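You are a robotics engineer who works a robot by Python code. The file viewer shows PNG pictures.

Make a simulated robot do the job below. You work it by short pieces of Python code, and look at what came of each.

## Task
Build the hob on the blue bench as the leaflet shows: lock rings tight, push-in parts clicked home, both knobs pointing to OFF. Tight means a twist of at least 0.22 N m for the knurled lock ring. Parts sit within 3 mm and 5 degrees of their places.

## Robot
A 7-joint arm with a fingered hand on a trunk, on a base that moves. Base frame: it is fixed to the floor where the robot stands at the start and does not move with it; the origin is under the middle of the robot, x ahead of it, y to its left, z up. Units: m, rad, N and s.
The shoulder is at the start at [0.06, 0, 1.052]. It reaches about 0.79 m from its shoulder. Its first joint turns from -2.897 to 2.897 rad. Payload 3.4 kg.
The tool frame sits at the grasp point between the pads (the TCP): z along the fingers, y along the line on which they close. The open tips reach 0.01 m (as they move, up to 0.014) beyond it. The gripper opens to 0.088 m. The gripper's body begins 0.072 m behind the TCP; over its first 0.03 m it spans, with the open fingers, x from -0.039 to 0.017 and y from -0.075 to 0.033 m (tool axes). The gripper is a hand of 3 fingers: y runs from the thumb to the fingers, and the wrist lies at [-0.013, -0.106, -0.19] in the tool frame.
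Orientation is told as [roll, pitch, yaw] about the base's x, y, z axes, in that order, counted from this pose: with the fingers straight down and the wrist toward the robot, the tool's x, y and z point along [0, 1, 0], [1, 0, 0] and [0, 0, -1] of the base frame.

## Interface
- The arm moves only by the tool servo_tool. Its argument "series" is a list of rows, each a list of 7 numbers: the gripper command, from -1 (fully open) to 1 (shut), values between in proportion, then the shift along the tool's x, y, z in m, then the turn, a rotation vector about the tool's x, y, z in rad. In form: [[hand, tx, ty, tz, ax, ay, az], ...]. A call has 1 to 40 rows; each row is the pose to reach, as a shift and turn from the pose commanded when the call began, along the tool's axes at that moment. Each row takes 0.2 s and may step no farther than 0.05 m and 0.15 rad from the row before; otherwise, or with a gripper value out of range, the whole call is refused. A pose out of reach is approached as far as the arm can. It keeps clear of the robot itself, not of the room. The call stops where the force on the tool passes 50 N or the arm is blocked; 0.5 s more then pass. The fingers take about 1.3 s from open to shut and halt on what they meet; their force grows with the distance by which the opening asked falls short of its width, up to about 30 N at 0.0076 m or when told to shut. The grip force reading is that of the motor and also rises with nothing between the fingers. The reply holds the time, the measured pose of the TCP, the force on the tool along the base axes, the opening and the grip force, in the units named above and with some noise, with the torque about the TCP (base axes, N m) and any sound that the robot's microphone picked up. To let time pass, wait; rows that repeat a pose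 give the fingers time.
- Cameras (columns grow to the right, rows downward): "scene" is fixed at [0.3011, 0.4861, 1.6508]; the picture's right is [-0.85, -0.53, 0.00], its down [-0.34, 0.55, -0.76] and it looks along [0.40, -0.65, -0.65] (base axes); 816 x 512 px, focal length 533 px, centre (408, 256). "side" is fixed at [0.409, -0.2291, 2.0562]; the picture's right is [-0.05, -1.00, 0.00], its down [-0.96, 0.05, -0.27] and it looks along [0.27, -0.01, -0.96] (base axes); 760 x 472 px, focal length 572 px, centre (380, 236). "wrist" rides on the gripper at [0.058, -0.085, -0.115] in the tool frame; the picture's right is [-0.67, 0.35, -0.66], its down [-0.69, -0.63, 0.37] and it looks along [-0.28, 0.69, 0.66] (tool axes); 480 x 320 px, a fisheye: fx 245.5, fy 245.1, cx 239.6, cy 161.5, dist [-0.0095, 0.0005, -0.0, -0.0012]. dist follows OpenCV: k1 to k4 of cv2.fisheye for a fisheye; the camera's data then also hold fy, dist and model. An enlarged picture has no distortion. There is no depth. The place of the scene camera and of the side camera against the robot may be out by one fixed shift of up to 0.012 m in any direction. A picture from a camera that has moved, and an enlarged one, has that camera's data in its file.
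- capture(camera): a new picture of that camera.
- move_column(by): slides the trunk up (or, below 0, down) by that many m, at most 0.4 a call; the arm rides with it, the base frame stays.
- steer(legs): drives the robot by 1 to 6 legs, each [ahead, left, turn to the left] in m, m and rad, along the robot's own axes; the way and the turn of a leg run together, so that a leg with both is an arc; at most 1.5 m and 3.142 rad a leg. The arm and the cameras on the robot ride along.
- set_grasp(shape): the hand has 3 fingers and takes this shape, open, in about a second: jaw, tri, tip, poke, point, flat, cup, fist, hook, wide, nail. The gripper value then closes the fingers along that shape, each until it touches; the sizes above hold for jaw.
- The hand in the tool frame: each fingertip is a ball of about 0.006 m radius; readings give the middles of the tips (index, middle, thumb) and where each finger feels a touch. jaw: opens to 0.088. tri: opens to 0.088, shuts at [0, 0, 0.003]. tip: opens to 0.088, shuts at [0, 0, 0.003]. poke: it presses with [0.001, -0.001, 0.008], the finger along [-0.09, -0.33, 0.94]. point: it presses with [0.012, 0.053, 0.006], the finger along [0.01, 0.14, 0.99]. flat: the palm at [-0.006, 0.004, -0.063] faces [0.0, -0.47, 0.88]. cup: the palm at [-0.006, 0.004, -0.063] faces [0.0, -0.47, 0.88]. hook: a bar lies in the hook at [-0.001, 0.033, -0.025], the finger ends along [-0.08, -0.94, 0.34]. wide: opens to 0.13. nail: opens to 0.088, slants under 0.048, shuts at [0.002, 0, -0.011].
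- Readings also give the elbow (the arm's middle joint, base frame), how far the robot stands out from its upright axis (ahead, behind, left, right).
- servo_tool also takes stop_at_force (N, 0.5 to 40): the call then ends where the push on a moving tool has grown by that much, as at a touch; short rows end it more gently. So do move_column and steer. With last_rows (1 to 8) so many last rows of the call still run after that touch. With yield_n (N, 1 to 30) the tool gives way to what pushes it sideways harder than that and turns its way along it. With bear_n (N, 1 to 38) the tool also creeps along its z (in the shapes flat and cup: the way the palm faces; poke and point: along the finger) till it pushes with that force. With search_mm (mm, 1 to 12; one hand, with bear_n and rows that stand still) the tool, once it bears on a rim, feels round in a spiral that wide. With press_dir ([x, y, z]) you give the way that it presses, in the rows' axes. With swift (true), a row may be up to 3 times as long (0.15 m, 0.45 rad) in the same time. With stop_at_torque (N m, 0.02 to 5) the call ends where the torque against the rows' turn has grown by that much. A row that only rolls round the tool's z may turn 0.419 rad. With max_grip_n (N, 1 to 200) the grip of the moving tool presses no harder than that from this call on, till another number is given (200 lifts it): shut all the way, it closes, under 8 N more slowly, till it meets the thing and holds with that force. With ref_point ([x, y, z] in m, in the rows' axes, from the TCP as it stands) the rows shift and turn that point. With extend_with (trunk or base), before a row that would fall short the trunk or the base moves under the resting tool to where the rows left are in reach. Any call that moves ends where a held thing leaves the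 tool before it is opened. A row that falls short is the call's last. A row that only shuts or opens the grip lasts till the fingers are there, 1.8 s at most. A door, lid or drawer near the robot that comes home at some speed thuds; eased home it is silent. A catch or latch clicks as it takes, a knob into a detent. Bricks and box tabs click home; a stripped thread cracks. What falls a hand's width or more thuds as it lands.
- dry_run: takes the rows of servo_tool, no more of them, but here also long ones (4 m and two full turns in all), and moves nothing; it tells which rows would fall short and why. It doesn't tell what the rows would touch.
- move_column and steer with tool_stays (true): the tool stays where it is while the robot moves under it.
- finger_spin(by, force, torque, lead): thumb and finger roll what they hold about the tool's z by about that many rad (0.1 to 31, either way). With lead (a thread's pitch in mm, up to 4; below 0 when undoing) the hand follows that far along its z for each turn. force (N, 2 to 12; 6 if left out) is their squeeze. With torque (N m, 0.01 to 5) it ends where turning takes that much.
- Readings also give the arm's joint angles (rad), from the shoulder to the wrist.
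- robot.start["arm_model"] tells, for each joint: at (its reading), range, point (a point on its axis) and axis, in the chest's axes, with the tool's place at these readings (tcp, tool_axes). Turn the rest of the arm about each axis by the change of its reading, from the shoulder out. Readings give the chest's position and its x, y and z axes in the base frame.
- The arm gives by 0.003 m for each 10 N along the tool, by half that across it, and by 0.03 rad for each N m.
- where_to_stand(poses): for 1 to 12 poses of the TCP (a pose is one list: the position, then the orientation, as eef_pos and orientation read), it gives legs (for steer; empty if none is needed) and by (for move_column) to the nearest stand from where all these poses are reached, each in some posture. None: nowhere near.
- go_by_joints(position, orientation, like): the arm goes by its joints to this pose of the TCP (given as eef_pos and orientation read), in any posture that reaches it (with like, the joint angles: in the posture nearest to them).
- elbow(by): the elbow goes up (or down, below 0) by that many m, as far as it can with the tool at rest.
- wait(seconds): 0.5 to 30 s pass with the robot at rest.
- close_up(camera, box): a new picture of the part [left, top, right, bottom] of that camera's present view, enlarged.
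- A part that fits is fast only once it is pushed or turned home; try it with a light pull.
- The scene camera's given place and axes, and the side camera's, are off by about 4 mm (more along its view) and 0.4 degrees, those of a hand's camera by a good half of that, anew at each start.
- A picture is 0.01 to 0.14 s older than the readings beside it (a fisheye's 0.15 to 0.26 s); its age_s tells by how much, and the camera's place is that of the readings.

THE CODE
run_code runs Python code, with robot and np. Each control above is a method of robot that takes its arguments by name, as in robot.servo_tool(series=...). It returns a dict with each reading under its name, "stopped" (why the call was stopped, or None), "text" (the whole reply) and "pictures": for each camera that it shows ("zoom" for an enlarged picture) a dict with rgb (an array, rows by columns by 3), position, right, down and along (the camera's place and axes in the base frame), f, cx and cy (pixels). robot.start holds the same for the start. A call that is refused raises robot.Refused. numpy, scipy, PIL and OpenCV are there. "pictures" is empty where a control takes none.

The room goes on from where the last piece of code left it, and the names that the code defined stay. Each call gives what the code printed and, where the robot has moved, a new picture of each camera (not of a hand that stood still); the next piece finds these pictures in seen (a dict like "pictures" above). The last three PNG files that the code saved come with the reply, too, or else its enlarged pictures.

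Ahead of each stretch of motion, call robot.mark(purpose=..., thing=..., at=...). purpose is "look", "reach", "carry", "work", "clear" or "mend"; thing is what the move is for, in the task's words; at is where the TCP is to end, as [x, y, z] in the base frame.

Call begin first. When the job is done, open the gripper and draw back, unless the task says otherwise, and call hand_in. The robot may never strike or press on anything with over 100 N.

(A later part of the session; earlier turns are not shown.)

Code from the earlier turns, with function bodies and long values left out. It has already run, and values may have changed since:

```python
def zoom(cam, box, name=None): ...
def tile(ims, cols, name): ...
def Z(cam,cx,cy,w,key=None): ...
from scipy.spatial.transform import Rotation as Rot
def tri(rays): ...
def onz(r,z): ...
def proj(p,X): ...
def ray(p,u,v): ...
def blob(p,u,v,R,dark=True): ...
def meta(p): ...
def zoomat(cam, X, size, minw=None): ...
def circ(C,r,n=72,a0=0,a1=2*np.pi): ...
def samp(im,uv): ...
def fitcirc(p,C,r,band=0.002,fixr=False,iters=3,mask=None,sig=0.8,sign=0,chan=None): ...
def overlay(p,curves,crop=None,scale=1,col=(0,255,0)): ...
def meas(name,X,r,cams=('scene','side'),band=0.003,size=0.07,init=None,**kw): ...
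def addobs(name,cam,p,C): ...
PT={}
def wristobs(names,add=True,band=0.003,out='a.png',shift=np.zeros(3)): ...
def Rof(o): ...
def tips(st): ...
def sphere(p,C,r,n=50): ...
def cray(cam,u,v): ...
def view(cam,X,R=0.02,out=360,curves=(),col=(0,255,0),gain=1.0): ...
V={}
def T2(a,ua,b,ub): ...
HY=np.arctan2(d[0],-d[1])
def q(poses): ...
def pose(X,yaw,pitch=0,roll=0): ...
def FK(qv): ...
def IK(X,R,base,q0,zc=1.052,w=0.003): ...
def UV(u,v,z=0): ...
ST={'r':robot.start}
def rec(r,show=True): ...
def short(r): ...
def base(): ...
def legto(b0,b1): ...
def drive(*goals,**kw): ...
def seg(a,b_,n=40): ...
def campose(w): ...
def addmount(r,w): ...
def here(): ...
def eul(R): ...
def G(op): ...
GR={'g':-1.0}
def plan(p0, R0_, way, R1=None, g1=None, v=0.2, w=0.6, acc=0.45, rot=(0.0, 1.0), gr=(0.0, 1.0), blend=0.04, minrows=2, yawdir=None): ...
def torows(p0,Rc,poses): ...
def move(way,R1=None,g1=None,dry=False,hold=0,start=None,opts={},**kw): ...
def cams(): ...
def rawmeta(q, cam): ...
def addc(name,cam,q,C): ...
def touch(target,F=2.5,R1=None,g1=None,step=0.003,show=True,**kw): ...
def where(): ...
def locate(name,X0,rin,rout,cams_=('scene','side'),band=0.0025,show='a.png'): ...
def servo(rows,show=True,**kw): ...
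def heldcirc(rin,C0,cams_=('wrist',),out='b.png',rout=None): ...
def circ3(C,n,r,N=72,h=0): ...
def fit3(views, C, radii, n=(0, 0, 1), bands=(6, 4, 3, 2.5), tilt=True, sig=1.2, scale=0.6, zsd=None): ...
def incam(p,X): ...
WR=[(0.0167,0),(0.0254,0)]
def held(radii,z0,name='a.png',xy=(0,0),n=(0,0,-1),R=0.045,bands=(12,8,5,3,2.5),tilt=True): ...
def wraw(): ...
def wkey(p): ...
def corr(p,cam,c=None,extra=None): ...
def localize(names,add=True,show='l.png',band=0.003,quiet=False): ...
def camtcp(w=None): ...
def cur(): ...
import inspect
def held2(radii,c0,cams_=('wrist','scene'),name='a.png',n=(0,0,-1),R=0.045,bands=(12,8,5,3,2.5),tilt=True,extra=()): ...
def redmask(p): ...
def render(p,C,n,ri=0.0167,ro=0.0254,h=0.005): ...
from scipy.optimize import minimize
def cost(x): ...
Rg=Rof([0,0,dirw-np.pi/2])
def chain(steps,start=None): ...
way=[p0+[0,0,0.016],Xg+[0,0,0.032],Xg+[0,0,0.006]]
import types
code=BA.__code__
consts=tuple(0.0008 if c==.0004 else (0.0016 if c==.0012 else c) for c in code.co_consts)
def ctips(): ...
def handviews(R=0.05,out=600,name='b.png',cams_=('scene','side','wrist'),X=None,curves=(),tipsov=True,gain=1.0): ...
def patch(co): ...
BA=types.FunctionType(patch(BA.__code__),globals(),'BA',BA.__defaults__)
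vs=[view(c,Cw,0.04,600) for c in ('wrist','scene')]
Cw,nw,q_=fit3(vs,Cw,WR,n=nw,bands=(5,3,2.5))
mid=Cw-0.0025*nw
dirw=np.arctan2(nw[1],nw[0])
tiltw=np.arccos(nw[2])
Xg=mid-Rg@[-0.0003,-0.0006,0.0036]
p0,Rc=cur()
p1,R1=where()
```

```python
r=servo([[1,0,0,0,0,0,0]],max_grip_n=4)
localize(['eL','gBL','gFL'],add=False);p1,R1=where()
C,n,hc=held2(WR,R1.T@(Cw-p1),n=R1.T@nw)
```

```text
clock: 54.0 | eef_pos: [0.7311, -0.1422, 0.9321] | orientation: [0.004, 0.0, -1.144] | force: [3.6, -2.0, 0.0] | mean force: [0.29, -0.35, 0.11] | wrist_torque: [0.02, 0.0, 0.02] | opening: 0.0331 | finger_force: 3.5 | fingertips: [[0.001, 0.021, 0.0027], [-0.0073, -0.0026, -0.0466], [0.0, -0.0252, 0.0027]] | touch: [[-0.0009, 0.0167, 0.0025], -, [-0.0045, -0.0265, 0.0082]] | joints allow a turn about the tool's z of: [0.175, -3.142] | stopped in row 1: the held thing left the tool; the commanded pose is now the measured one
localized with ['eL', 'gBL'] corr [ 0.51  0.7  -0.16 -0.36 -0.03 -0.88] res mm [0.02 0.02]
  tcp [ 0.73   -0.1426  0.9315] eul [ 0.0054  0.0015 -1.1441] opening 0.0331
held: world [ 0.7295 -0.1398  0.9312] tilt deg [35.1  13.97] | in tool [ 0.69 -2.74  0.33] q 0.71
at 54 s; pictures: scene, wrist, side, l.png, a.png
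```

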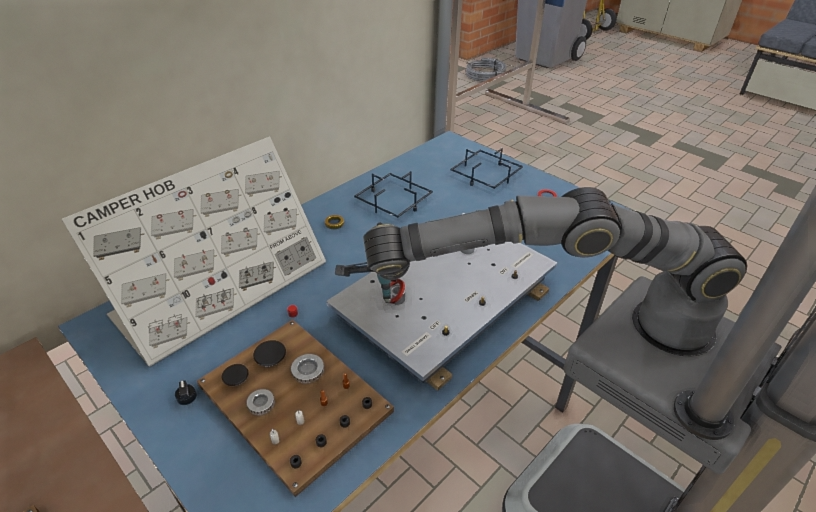

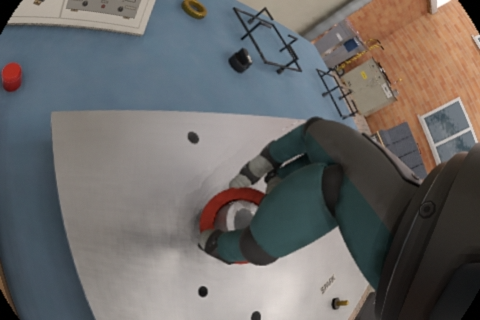

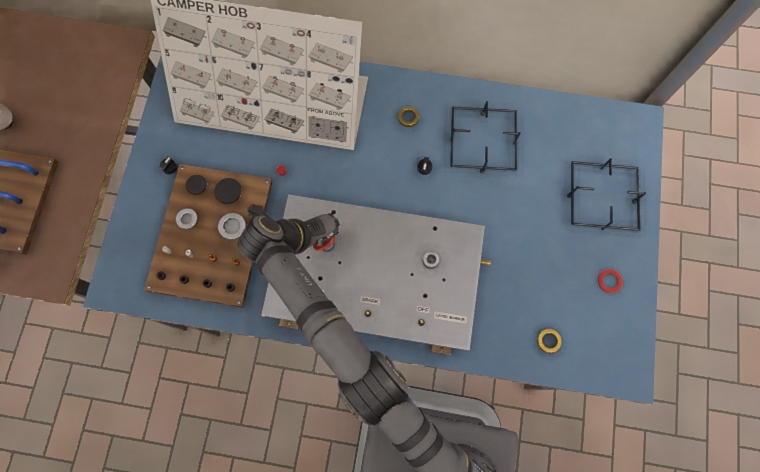

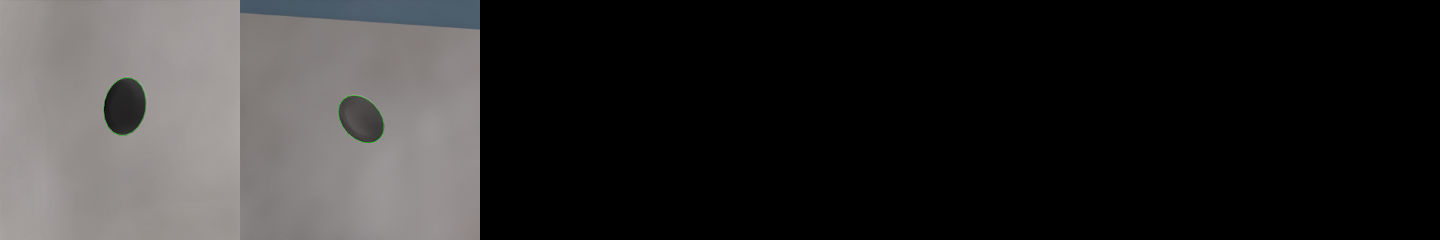

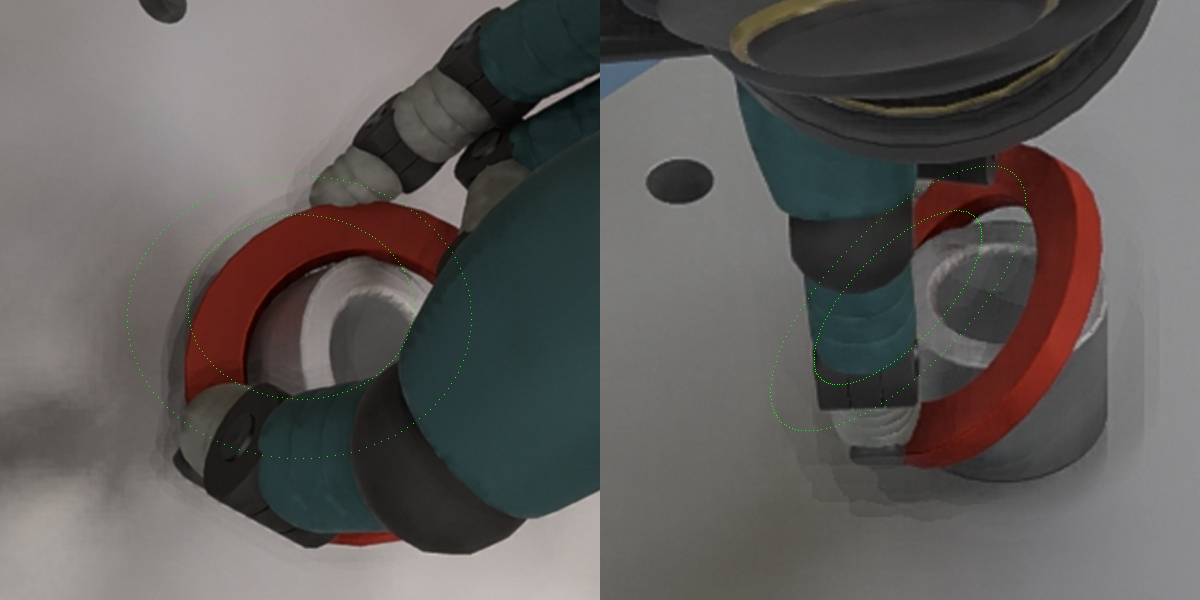

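```python
def findwasher(X0,inits,cams_=('wrist','scene','side'),R=0.05,name='a.png'):
    vs=[view(c,X0,R,500) for c in cams_];ms=[redmask(p) for p in vs]
    occ=[]
    for p in vs:
        im=p['rgb'].astype(float);occ.append(((im[...,1]>1.2*im[...,0])&(im[...,1]>0.9*im[...,2])|(im.max(2)<62)))
    def cost(x):
        n=[x[3],x[4],1];c=0
        for p,m,o in zip(vs,ms,occ):
            r_=render(p,X0+x[:3]*0.03,n);c+=(m*(1-r_)).sum()+(r_*(1-m)*np.where(o,0.0,0.35)).sum()
        return c/1e3
    best=min((minimize(cost,np.array(i,float),method='Powell',options=dict(xtol=1e-3,ftol=1e-3)) for i in inits),key=lambda s:s.fun);x=best.x
    C=X0+x[:3]*0.03;n=np.array([x[3],x[4],1]);n/=np.linalg.norm(n)
    print('cost',best.fun,C,(C-PT['nL'])*1e3,'tilt',np.degrees(np.arccos(n[2])),'dir',np.degrees(np.arctan2(n[1],n[0])))
    tile([overlay(p,[circ3(C,n,r,200,h)[0] for r,h in WR+[(0.0254,-0.005)]]) for p in vs],3,name);return C,n
Cw,nw=findwasher(PT['nL'],[[0.2,0.2,0,0.6,0.6],[0.2,0.3,0,0.4,0.9],[0.1,0.2,0.1,0.8,0.8]])
print((ctips()-PT['nL'])*1e3)
handviews(R=0.05,out=700)
```

```text
cost 5.115263529411765 [ 0.7192 -0.1409  0.9351] [4.0928 5.6643 1.5479] tilt 46.83858982295887 dir 42.645077278431714
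[[ 24.4502 -14.7666  -4.7467]
 [  6.9165   3.1053  44.5434]
 [  4.4185  26.8768  -4.6828]]
at 54 s; pictures: a.png
```

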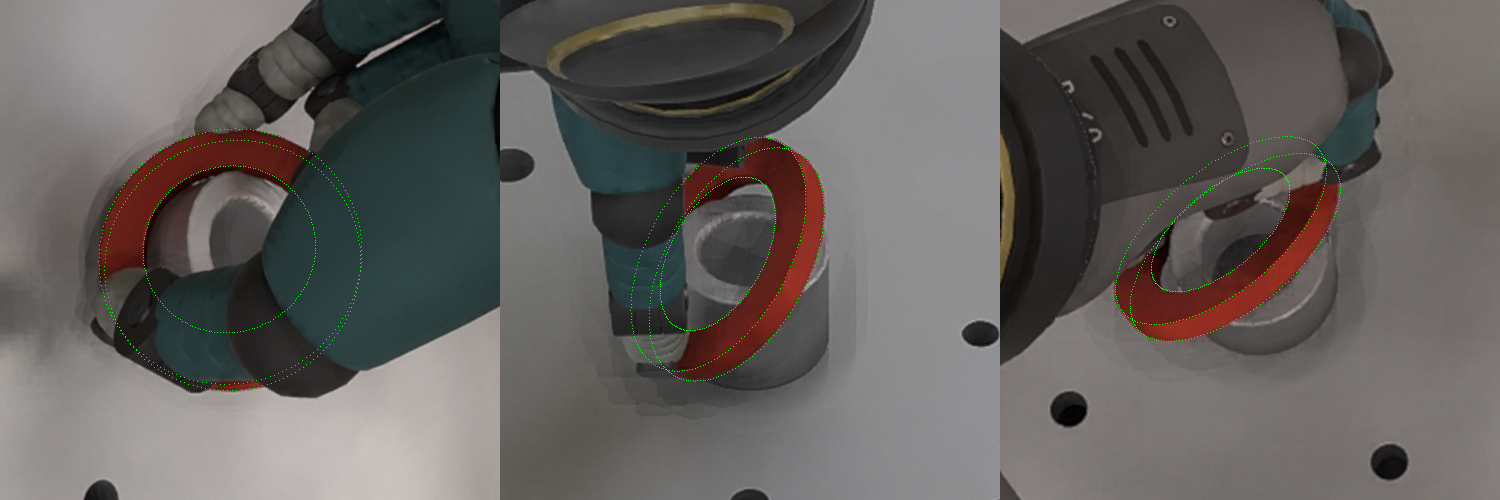

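```python
robot.mark(purpose='mend',thing='red washer leaning on the left neck',at=[0.731,-0.142,0.945])
rows=[[G(o),0.001*min(i,2),0,-z,0,0,0] for i,(o,z) in enumerate(((0.040,0),(0.047,0),(0.054,0),(0.061,0.001),(0.066,0.004),(0.066,0.009),(0.066,0.013)))]
r=servo(rows);localize(['eL','gBL','gFL'],add=False);where()
Cw,nw=findwasher(PT['nL'],[[0.2,0.2,0,0.6,0.6],[0.4,0.3,-0.1,0.8,0.5],[0,0,-0.6,0,0]])
```

```text
clock: 56.6 | eef_pos: [0.7306, -0.1411, 0.9466] | orientation: [0.004, 0.0, -1.146] | force: [-0.2, -0.3, -0.2] | wrist_torque: [-0.01, 0.02, 0.03] | opening: 0.0676 | finger_force: 0.0 | fingertips: [[-0.0003, 0.038, 0.004], [-0.0066, -0.0032, -0.0391], [0.0004, -0.0397, 0.0024]] | joints allow a turn about the tool's z of: [0.0, -2.967]
localized with ['eL', 'gBL'] corr [-0.09  1.52  0.94 -0.86 -0.08 -0.54] res mm [0.02 0.03]
  tcp [ 0.7308 -0.1413  0.9449] eul [ 0.0042  0.0005 -1.1443] opening 0.0676
cost 4.275510588235295 [ 0.7196 -0.1407  0.9313] [ 4.5198  5.8407 -2.2569] tilt 46.56259295009784 dir 50.63119764310379
at 57 s; pictures: scene, wrist, side, l.png, a.png
```

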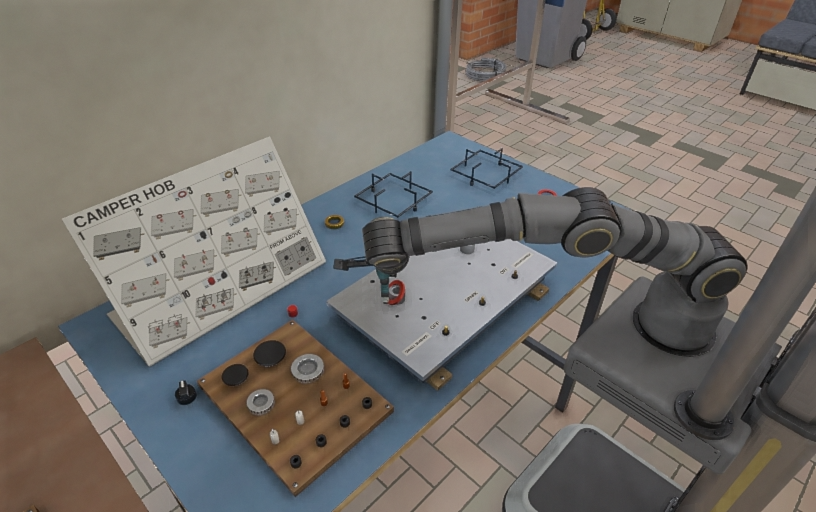

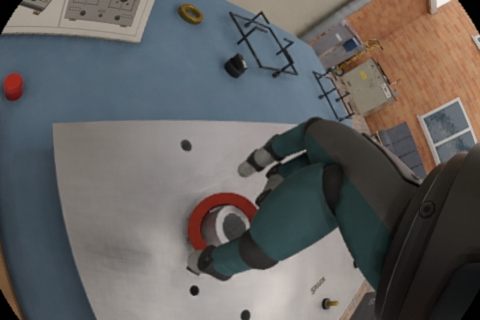

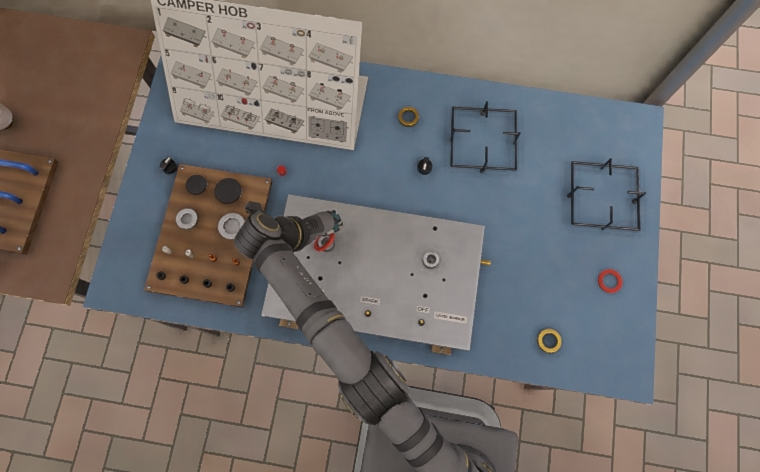

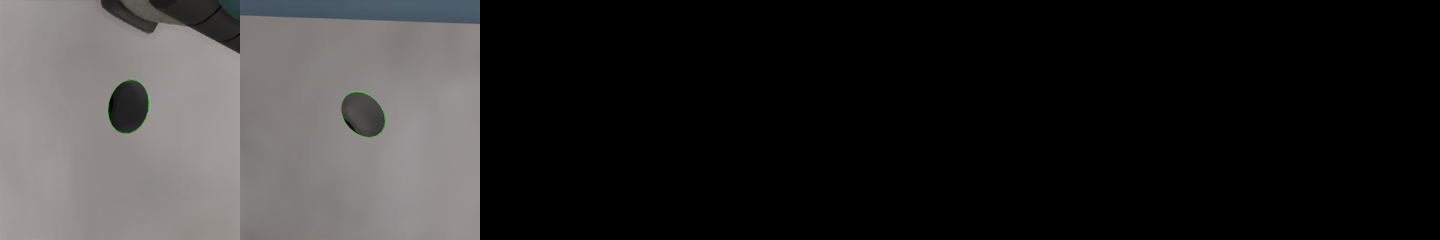

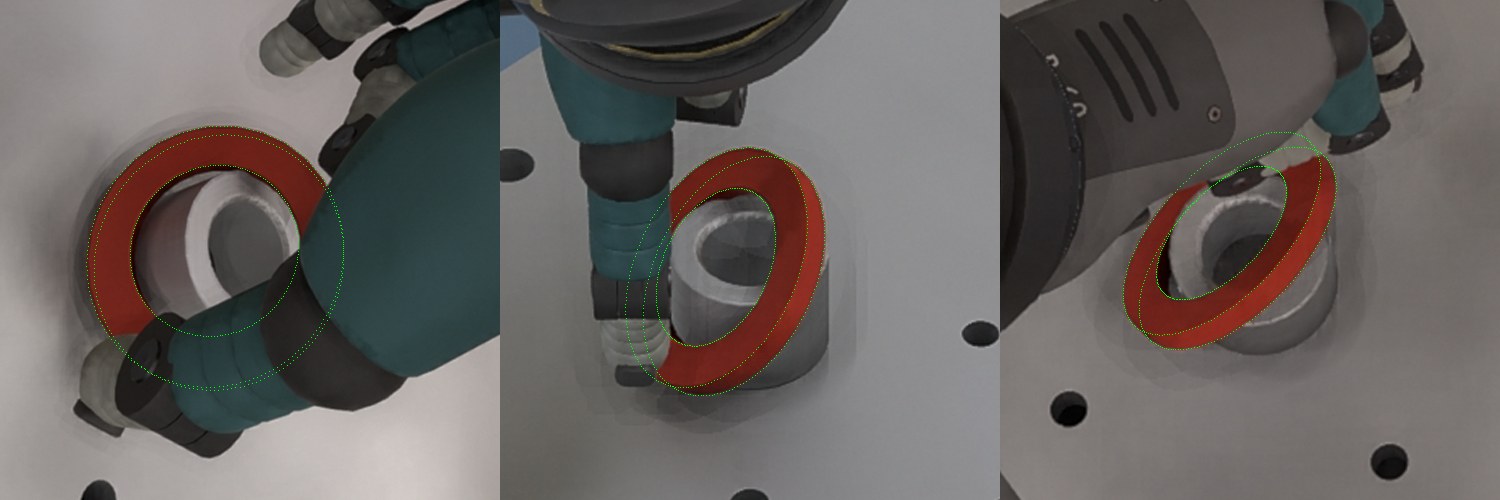

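```python
vs=[view(c,Cw,0.04,600) for c in ('wrist','scene','side')]
Cw,nw,q_=fit3(vs,Cw,WR,n=nw,bands=(5,3,2.5));print(Cw,nw,q_)
tile([overlay(p,[circ3(Cw,nw,r,200,h)[0] for r,h in WR]) for p in vs],3,'a.png')
dirw=np.arctan2(nw[1],nw[0]);tiltw=np.arccos(nw[2]);print(np.degrees([dirw,tiltw]))
up=np.array([-np.cos(dirw)*np.cos(tiltw),-np.sin(dirw)*np.cos(tiltw),np.sin(tiltw)])
mid=Cw-0.0025*nw+0.002*up
Rg=Rof([0,0,dirw-np.pi/2]);Xg=mid-Rg@[0,-0.0004,0.004]
robot.mark(purpose='mend',thing='red washer hooked on the left neck',at=[float(a) for a in Xg])
p0,Rc=cur()
poses=plan(p0,Rc,[Xg+[0,0,0.011],Xg],Rg,None,v=0.03,rot=(0,0.6),blend=0.004,w=0.5)
poses+=[(Xg,Rg,G(0.055))]*2
servo(torows(p0,Rc,poses))
localize(['eL','gBL','gFL','pL']);p1,R1=where();print('off',R1.T@(Xg-p1)*1e3)
handviews(R=0.045,out=700,curves=[circ3(Cw,nw,r,150)[0] for r,h in WR]+[np.linspace(mid-R1@[0,0.045,0],mid+R1@[0,0.045,0],60)])
```

```text
[ 0.7196 -0.1407  0.9314] [0.4616 0.5612 0.6871] 0.6861471861471862
[50.5619 46.6019]
clock: 60.3 | eef_pos: [0.7183, -0.1428, 0.9355] | orientation: [0.0, -0.006, -0.691] | force: [-0.2, -0.5, 0.3] | mean force: [0.02, -0.03, -0.05] | wrist_torque: [-0.01, 0.02, 0.04] | opening: 0.0573 | finger_force: 0.1 | fingertips: [[0.0001, 0.0331, 0.0042], [-0.0066, -0.0032, -0.0391], [-0.0007, -0.033, 0.0036]] | joints allow a turn about the tool's z of: [0.698, -2.793]
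localized with ['eL', 'gBL', 'pL'] corr [-0.41 -0.95  0.64  1.26 -0.37 -0.31] res mm [0.03 0.01 0.05]
  tcp [ 0.718  -0.1429  0.9351] eul [-0.0001 -0.0043 -0.6911] opening 0.0573
off [-0.4832  0.3203  0.0336]
at 60 s; pictures: scene, wrist, side, a.png, l.png
```

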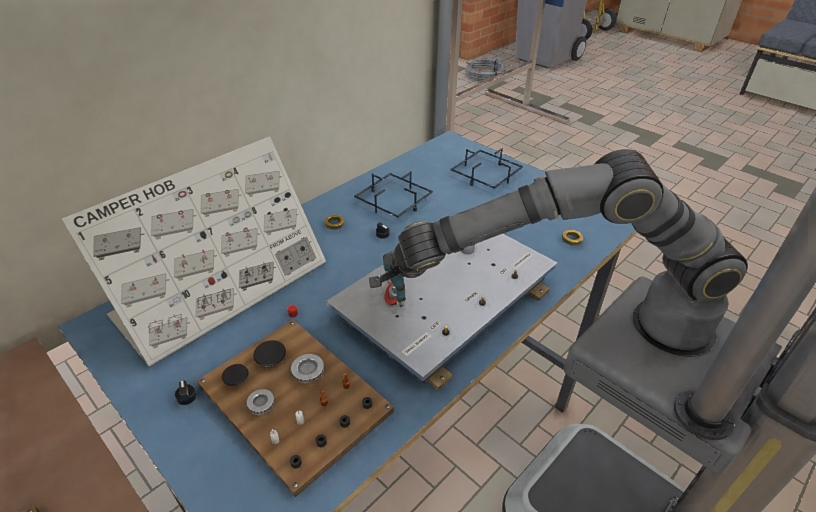

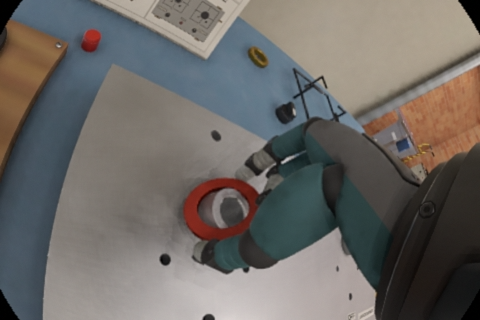

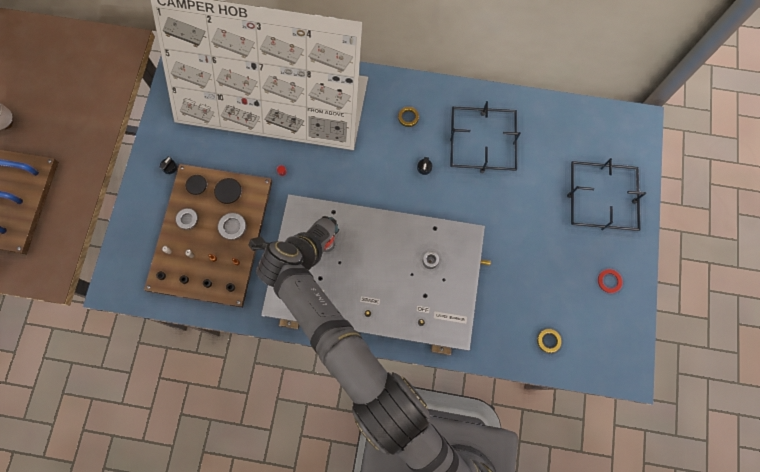

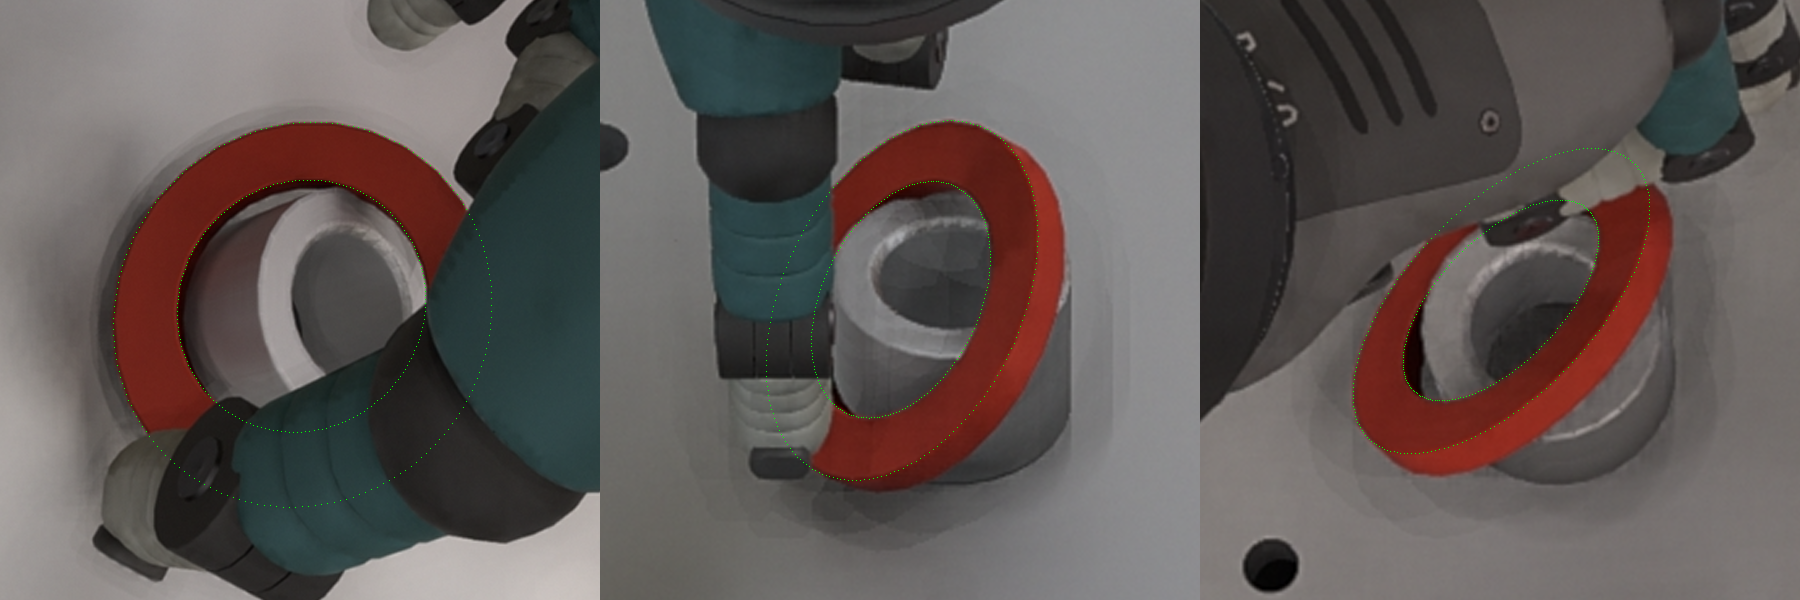

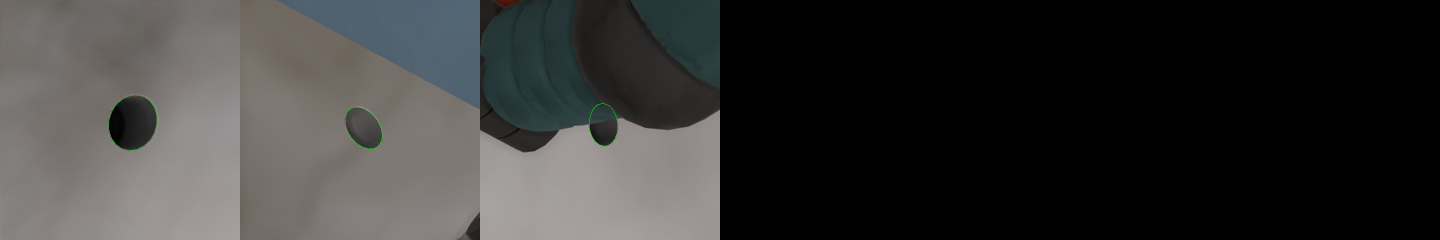

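View /workdir/runs/start0/b.png

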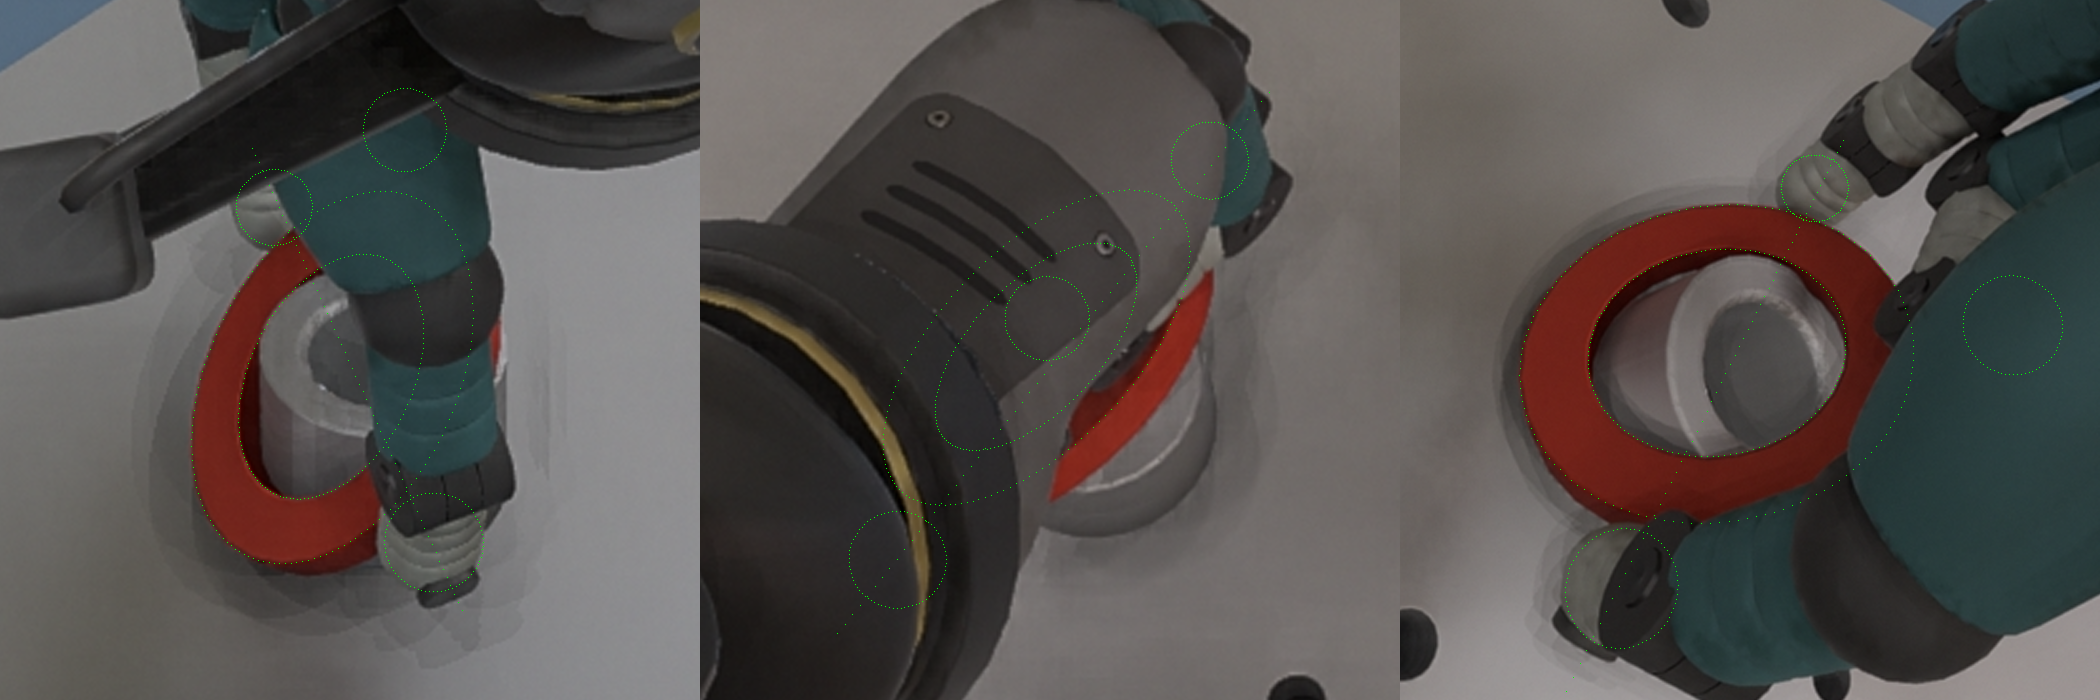

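```python
r=servo([[G(0.050),0,0,0,0,0,0],[G(0.050),0,0,0,0,0,0],[G(0.0445),0,0,0,0,0,0],[G(0.0445),0,0,0,0,0,0]],max_grip_n=4)
localize(['eL','gBL','gFL','pL'],add=False,show=None);p1,R1=where()
C,n,hc=held2(WR,R1.T@(Cw-p1),n=R1.T@nw,name='a.png');print(np.degrees(np.arccos(n[2])),np.degrees(np.arctan2(n[1],n[0])),(C-Cw)*1e3)
```

```text
clock: 62.2 | eef_pos: [0.7185, -0.1429, 0.9355] | orientation: [0.0, -0.006, -0.691] | force: [0.2, -0.2, 0.6] | mean force: [0.24, -0.17, -0.01] | wrist_torque: [-0.03, -0.01, -0.01] | opening: 0.0458 | finger_force: 4.0 | fingertips: [[0.0, 0.0294, 0.0029], [-0.0065, -0.0028, -0.0452], [-0.0003, -0.0287, 0.0023]] | touch: [[-0.0001, 0.0249, 0.0041], -, [0.0, -0.0239, 0.0022]] | joints allow a turn about the tool's z of: [0.698, -2.793]
localized with ['eL', 'gBL', 'pL'] corr [-0.28 -1.08  0.66  0.98 -0.29 -0.15] res mm [0.01 0.   0.02]
  tcp [ 0.7182 -0.143   0.9353] eul [-0.0001 -0.0045 -0.6913] opening 0.0458
held: world [ 0.7195 -0.1409  0.9315] tilt deg [26.32 31.7 ] | in tool [ 2.43 -0.36  3.8 ] q 0.73
45.97974635263676 50.29237454010177 [-0.113  -0.1503  0.1005]
at 62 s; pictures: scene, wrist, side, a.png
```

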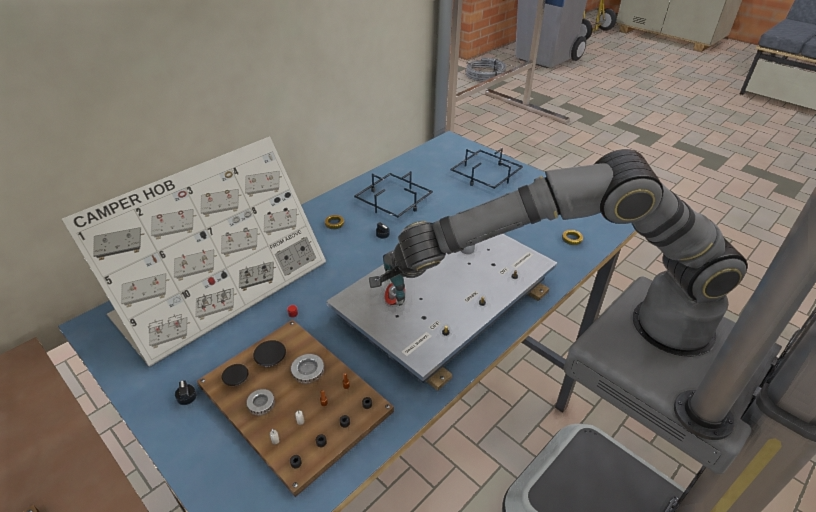

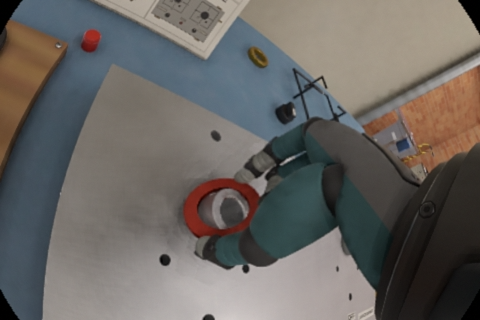

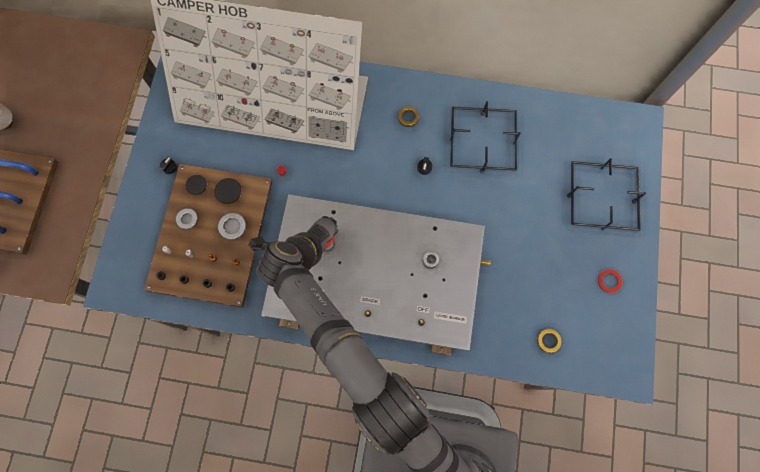

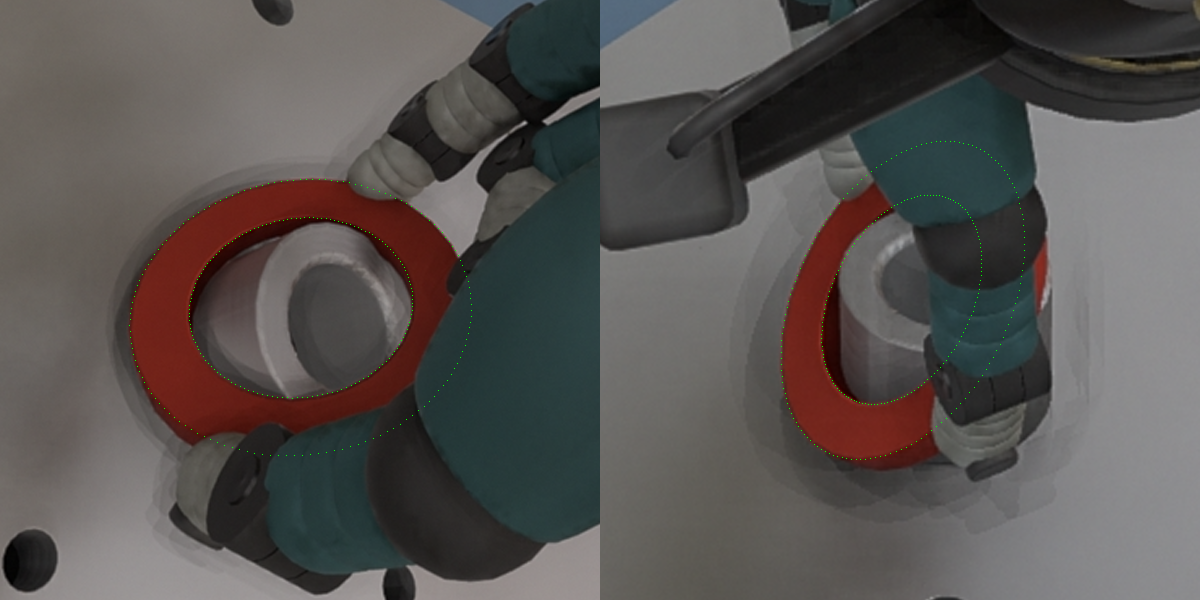

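```python
def rot_to(a,b_):
    ax=np.cross(a,b_);s=np.linalg.norm(ax);return Rot.from_rotvec(ax/max(s,1e-12)*np.arctan2(s,a@b_))
p0,Rc=cur();rv=rot_to(n,np.array([0,0,1.])).as_rotvec();N=PT['nL'];hd=np.r_[n[:2],0]/np.linalg.norm(n[:2])
poses=[];NS=14
for i in range(1,NS+1):
    t=i/NS;k=np.clip((t-0.14)/0.86,0,1);k=k*k*(3-2*k)*0.5+0.5*k
    Rk=Rot.from_rotvec(rv*k).as_matrix()
    Ck=np.r_[C[:2]+(N[:2]-C[:2])*k+hd[:2]*0.0025*np.sin(np.pi*min(t*1.1,1)),C[2]+(N[2]+0.0085-C[2])*(1-(1-t)**3)]
    pts=np.vstack([circ3(Ck,Rk@n,r_,100,h)[0] for r_ in (0.0167,0.019,0.022,0.0254) for h in (0,-0.0025,-0.005)])-N
    d=np.maximum(np.hypot(pts[:,0],pts[:,1])-0.0159,pts[:,2]);print(round(d.min()*1e3,1),end=' ')
    poses.append((Ck+Rk@(p0-C),Rk@Rc,GR['g']))
rows=torows(p0,Rc,poses);print(robot.dry_run(series=rows)['text'])
robot.mark(purpose='carry',thing='red washer onto the left burner neck',at=[float(a) for a in poses[-1][0]])
nt=Rc.T@n
r=servo(rows)
localize(['eL','gBL','gFL','pL','eR','gFR','gBR'],show=None);p1,R1=where()
C,n,hc=held2(WR,hc,n=nt,name='a.png',extra=[circ(PT['nL'],0.0159,150)],cams_=('wrist','scene','side'));print((C-PT['nL'])*1e3)
```

```text
-0.1 0.4 1.0 1.4 1.6 1.7 1.8 1.9 1.8 1.9 1.8 1.9 2.8 3.5 every row is in reach
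fingertips at the last pose, as now bent (base frame): [[0.736, -0.167, 0.941], [0.687, -0.177, 0.969], [0.691, -0.13, 0.941]]
clock: 66.5 | eef_pos: [0.7115, -0.1492, 0.9444] | orientation: [0.803, -0.001, -0.693] | force: [-1.0, 0.4, -0.4] | wrist_torque: [-0.03, -0.02, 0.0] | opening: 0.0455 | finger_force: 3.3 | fingertips: [[0.0, 0.0294, 0.0029], [-0.007, -0.0029, -0.0463], [-0.0009, -0.0293, 0.003]] | touch: [[0.0002, 0.0251, 0.0038], -, [-0.0001, -0.026, 0.0023]] | joints allow a turn about the tool's z of: [0.175, -2.094]
  rejected eR 3.73 0.33
localized with ['eL', 'gBL', 'pL', 'gBR'] corr [-0.65  0.45 -0.43  0.43  0.31  1.07] res mm [0.02 0.03 0.06 0.  ]
  tcp [ 0.7126 -0.1501  0.9433] eul [ 0.8039 -0.0014 -0.6929] opening 0.0455
held: world [ 0.7152 -0.1459  0.9411] tilt deg [4.08 4.61] | in tool [ 1.89 -0.68  5.03] q 0.8
[0.0851 0.5979 7.5836]
at 67 s; pictures: scene, wrist, side, a.png
```

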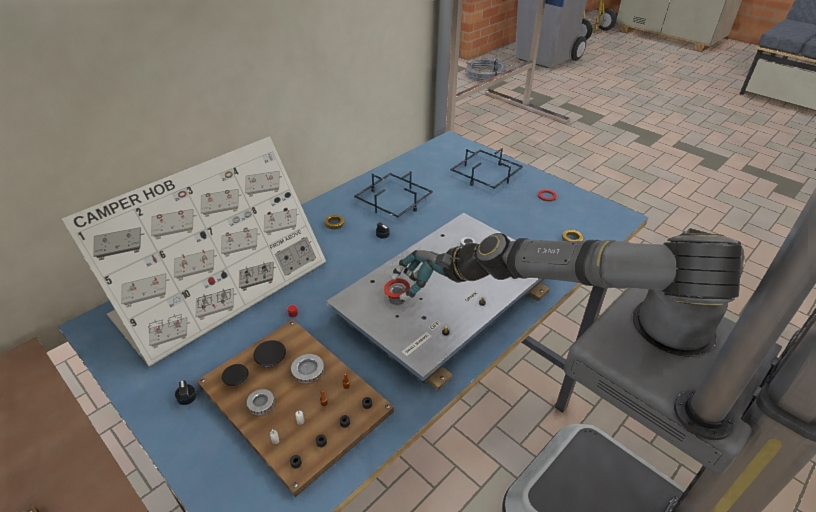

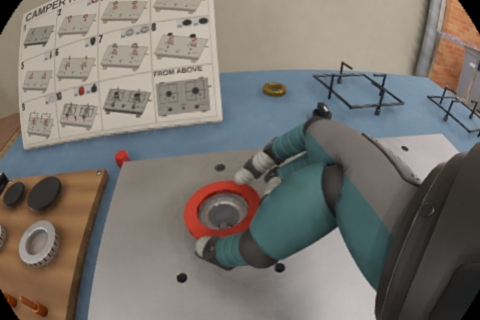

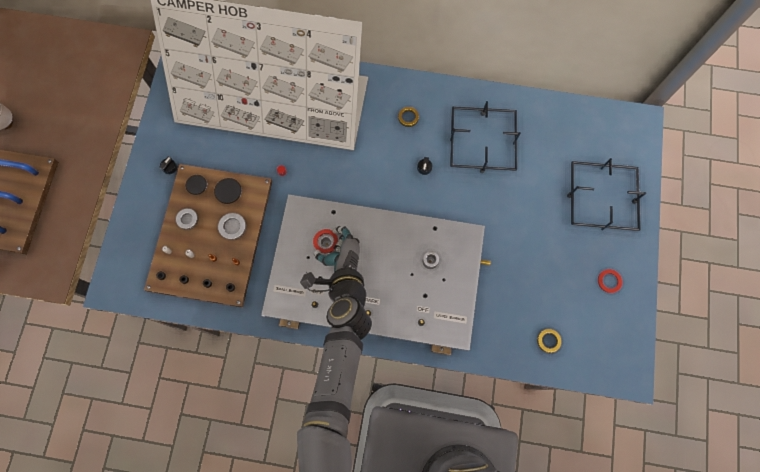

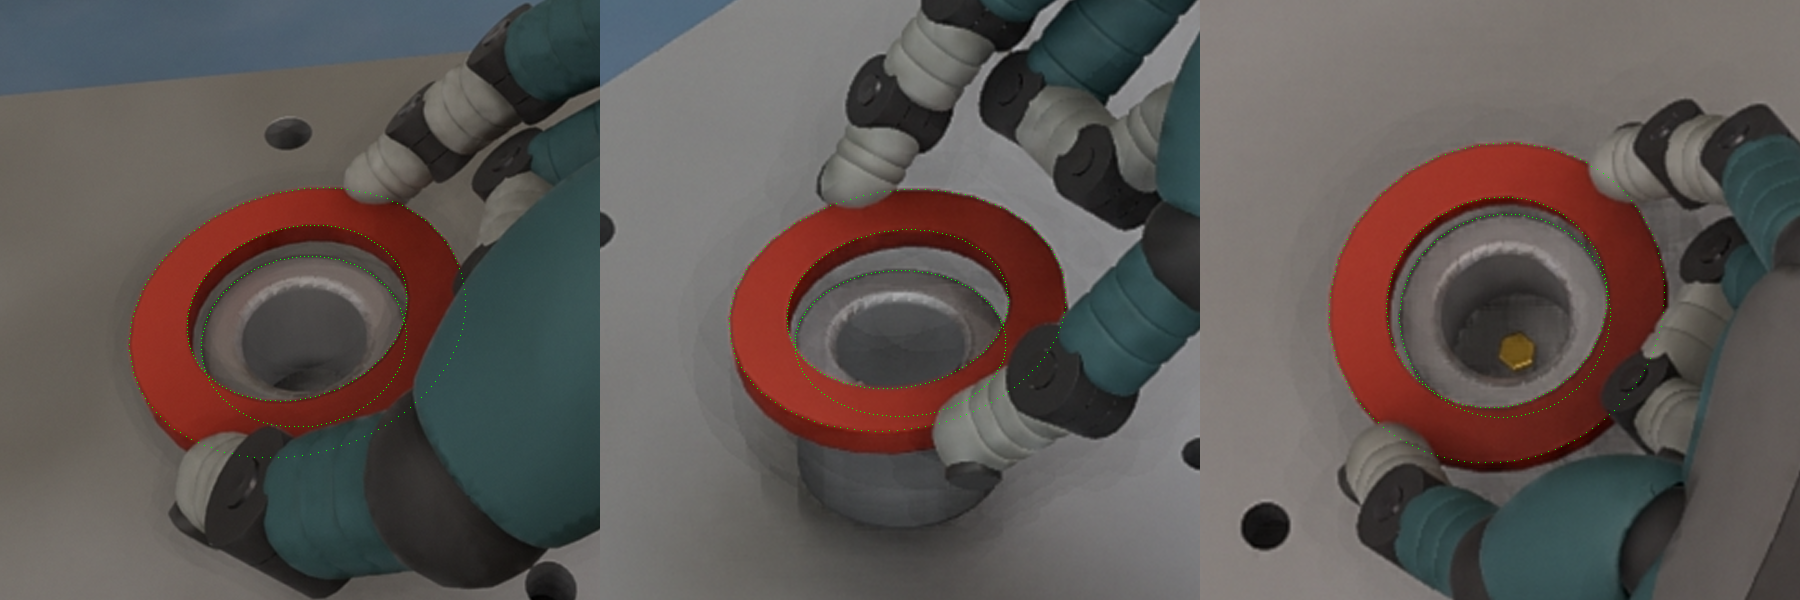

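```python
p0,Rc=cur();rv=rot_to(n,np.array([0,0,1.])).as_rotvec()*0.8;N=PT['nL']
M0=C-0.0025*n;poses=[]
for k,dz in ((0.5,0),(1,0.0003),(1,0.0015),(1,0.0035),(1,0.006),(1,0.009),(1,0.0125),(1,0.016),(1,0.0185)):
    Rk=Rot.from_rotvec(rv*k).as_matrix();Mk=np.r_[M0[:2]+(N[:2]-M0[:2])*k,M0[2]-dz]
    poses.append((Mk+Rk@(p0-M0),Rk@Rc,GR['g']))
nt=Rc.T@n
r=servo(torows(p0,Rc,poses),stop_at_force=3)
localize(['eL','gBL','gFL','pL','gBR'],show=None);p1,R1=where()
C,n,hc=held2(WR,hc,n=nt,name='a.png',extra=[circ(PT['nL'],0.0159,150)],cams_=('wrist','scene','side'));print((C-PT['nL'])*1e3)
```

```text
clock: 68.8 | eef_pos: [0.7119, -0.1509, 0.9239] | orientation: [0.886, -0.005, -0.695] | force: [-0.4, -0.1, 0.3] | wrist_torque: [0.04, 0.01, 0.02] | opening: 0.0455 | finger_force: 3.8 | fingertips: [[0.0, 0.0294, 0.0029], [-0.007, -0.0029, -0.0463], [-0.0009, -0.0293, 0.003]] | touch: [[0.0001, 0.0252, 0.0037], -, [0.0002, -0.0249, 0.0015]] | joints allow a turn about the tool's z of: [3.142, -2.269]
  rejected pL 3.4 0.27
localized with ['eL', 'gBL', 'gBR'] corr [ 0.28  0.7  -0.9   0.44 -1.84 -2.11] res mm [0.06 0.04 0.02]
  tcp [ 0.7124 -0.1514  0.9247] eul [ 0.8857 -0.0058 -0.6941] opening 0.0455
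held: world [ 0.7153 -0.147   0.9225] tilt deg [0.93 1.27] | in tool [ 1.59 -0.62  5.5 ] q 0.67
[  0.2215  -0.4867 -11.0858]
at 69 s; pictures: scene, wrist, side, a.png
```

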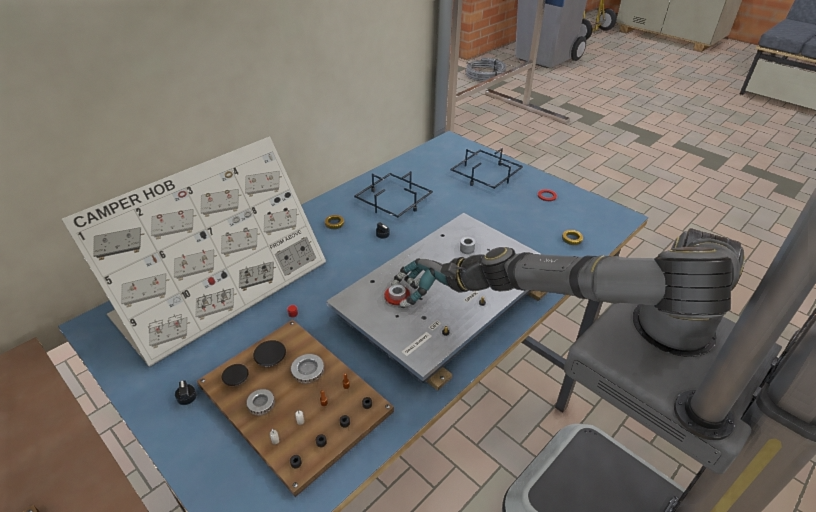

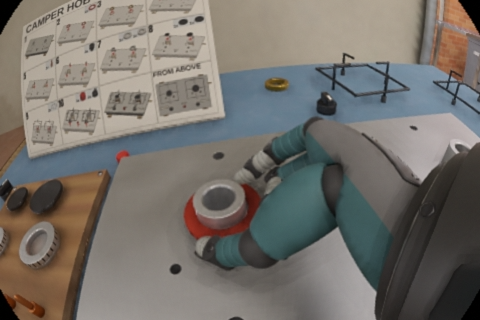

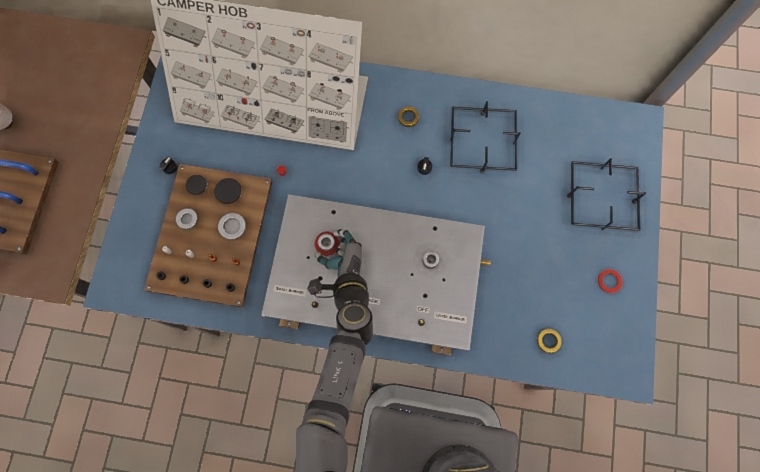

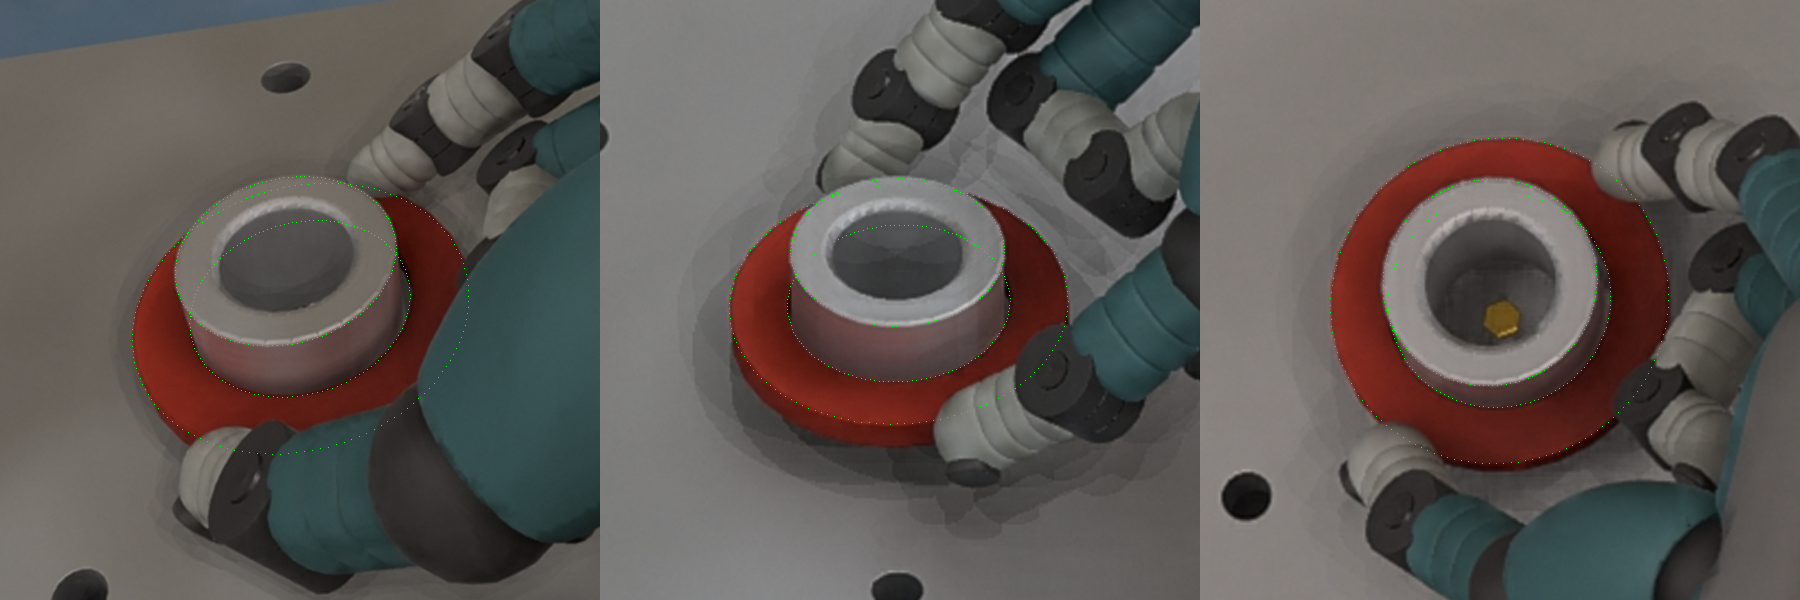

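```python
print(ST['r']['joint angles'],ST['r']['elbow'])
Ry=Rof([0,0,HY-np.radians(14)])
Xw=np.r_[PT['w1'][:2],0.8675]
p0,Rc=cur()
robot.mark(purpose='clear',thing='red washer on the left neck',at=[float(p0[0]),float(p0[1]),0.97])
way=[p0+[0,0,0.06],np.r_[Xw[:2],0.975],Xw]
poses=[(p0,Rc,G(0.054)),(p0,Rc,G(0.064))];GRsave=GR['g'];GR['g']=G(0.064)
poses+=plan(p0,Rc,way,Ry,None,rot=(0.07,0.7),blend=[(0.03,0.08),(0.1,0.06)],v=0.2);GR['g']=GRsave
rows=torows(p0,Rc,poses);print(len(rows),robot.dry_run(series=rows)['text'])
```

```text
[-1.847, 1.028, -1.251, 2.1, -0.494, -0.344, 2.613] [0.2595, -0.1537, 1.1808]
23 every row is in reach
fingertips at the last pose, as now bent (base frame): [[0.647, -0.759, 0.861], [0.615, -0.751, 0.91], [0.594, -0.733, 0.861]]
at 69 s; pictures: scene, wrist, side
```

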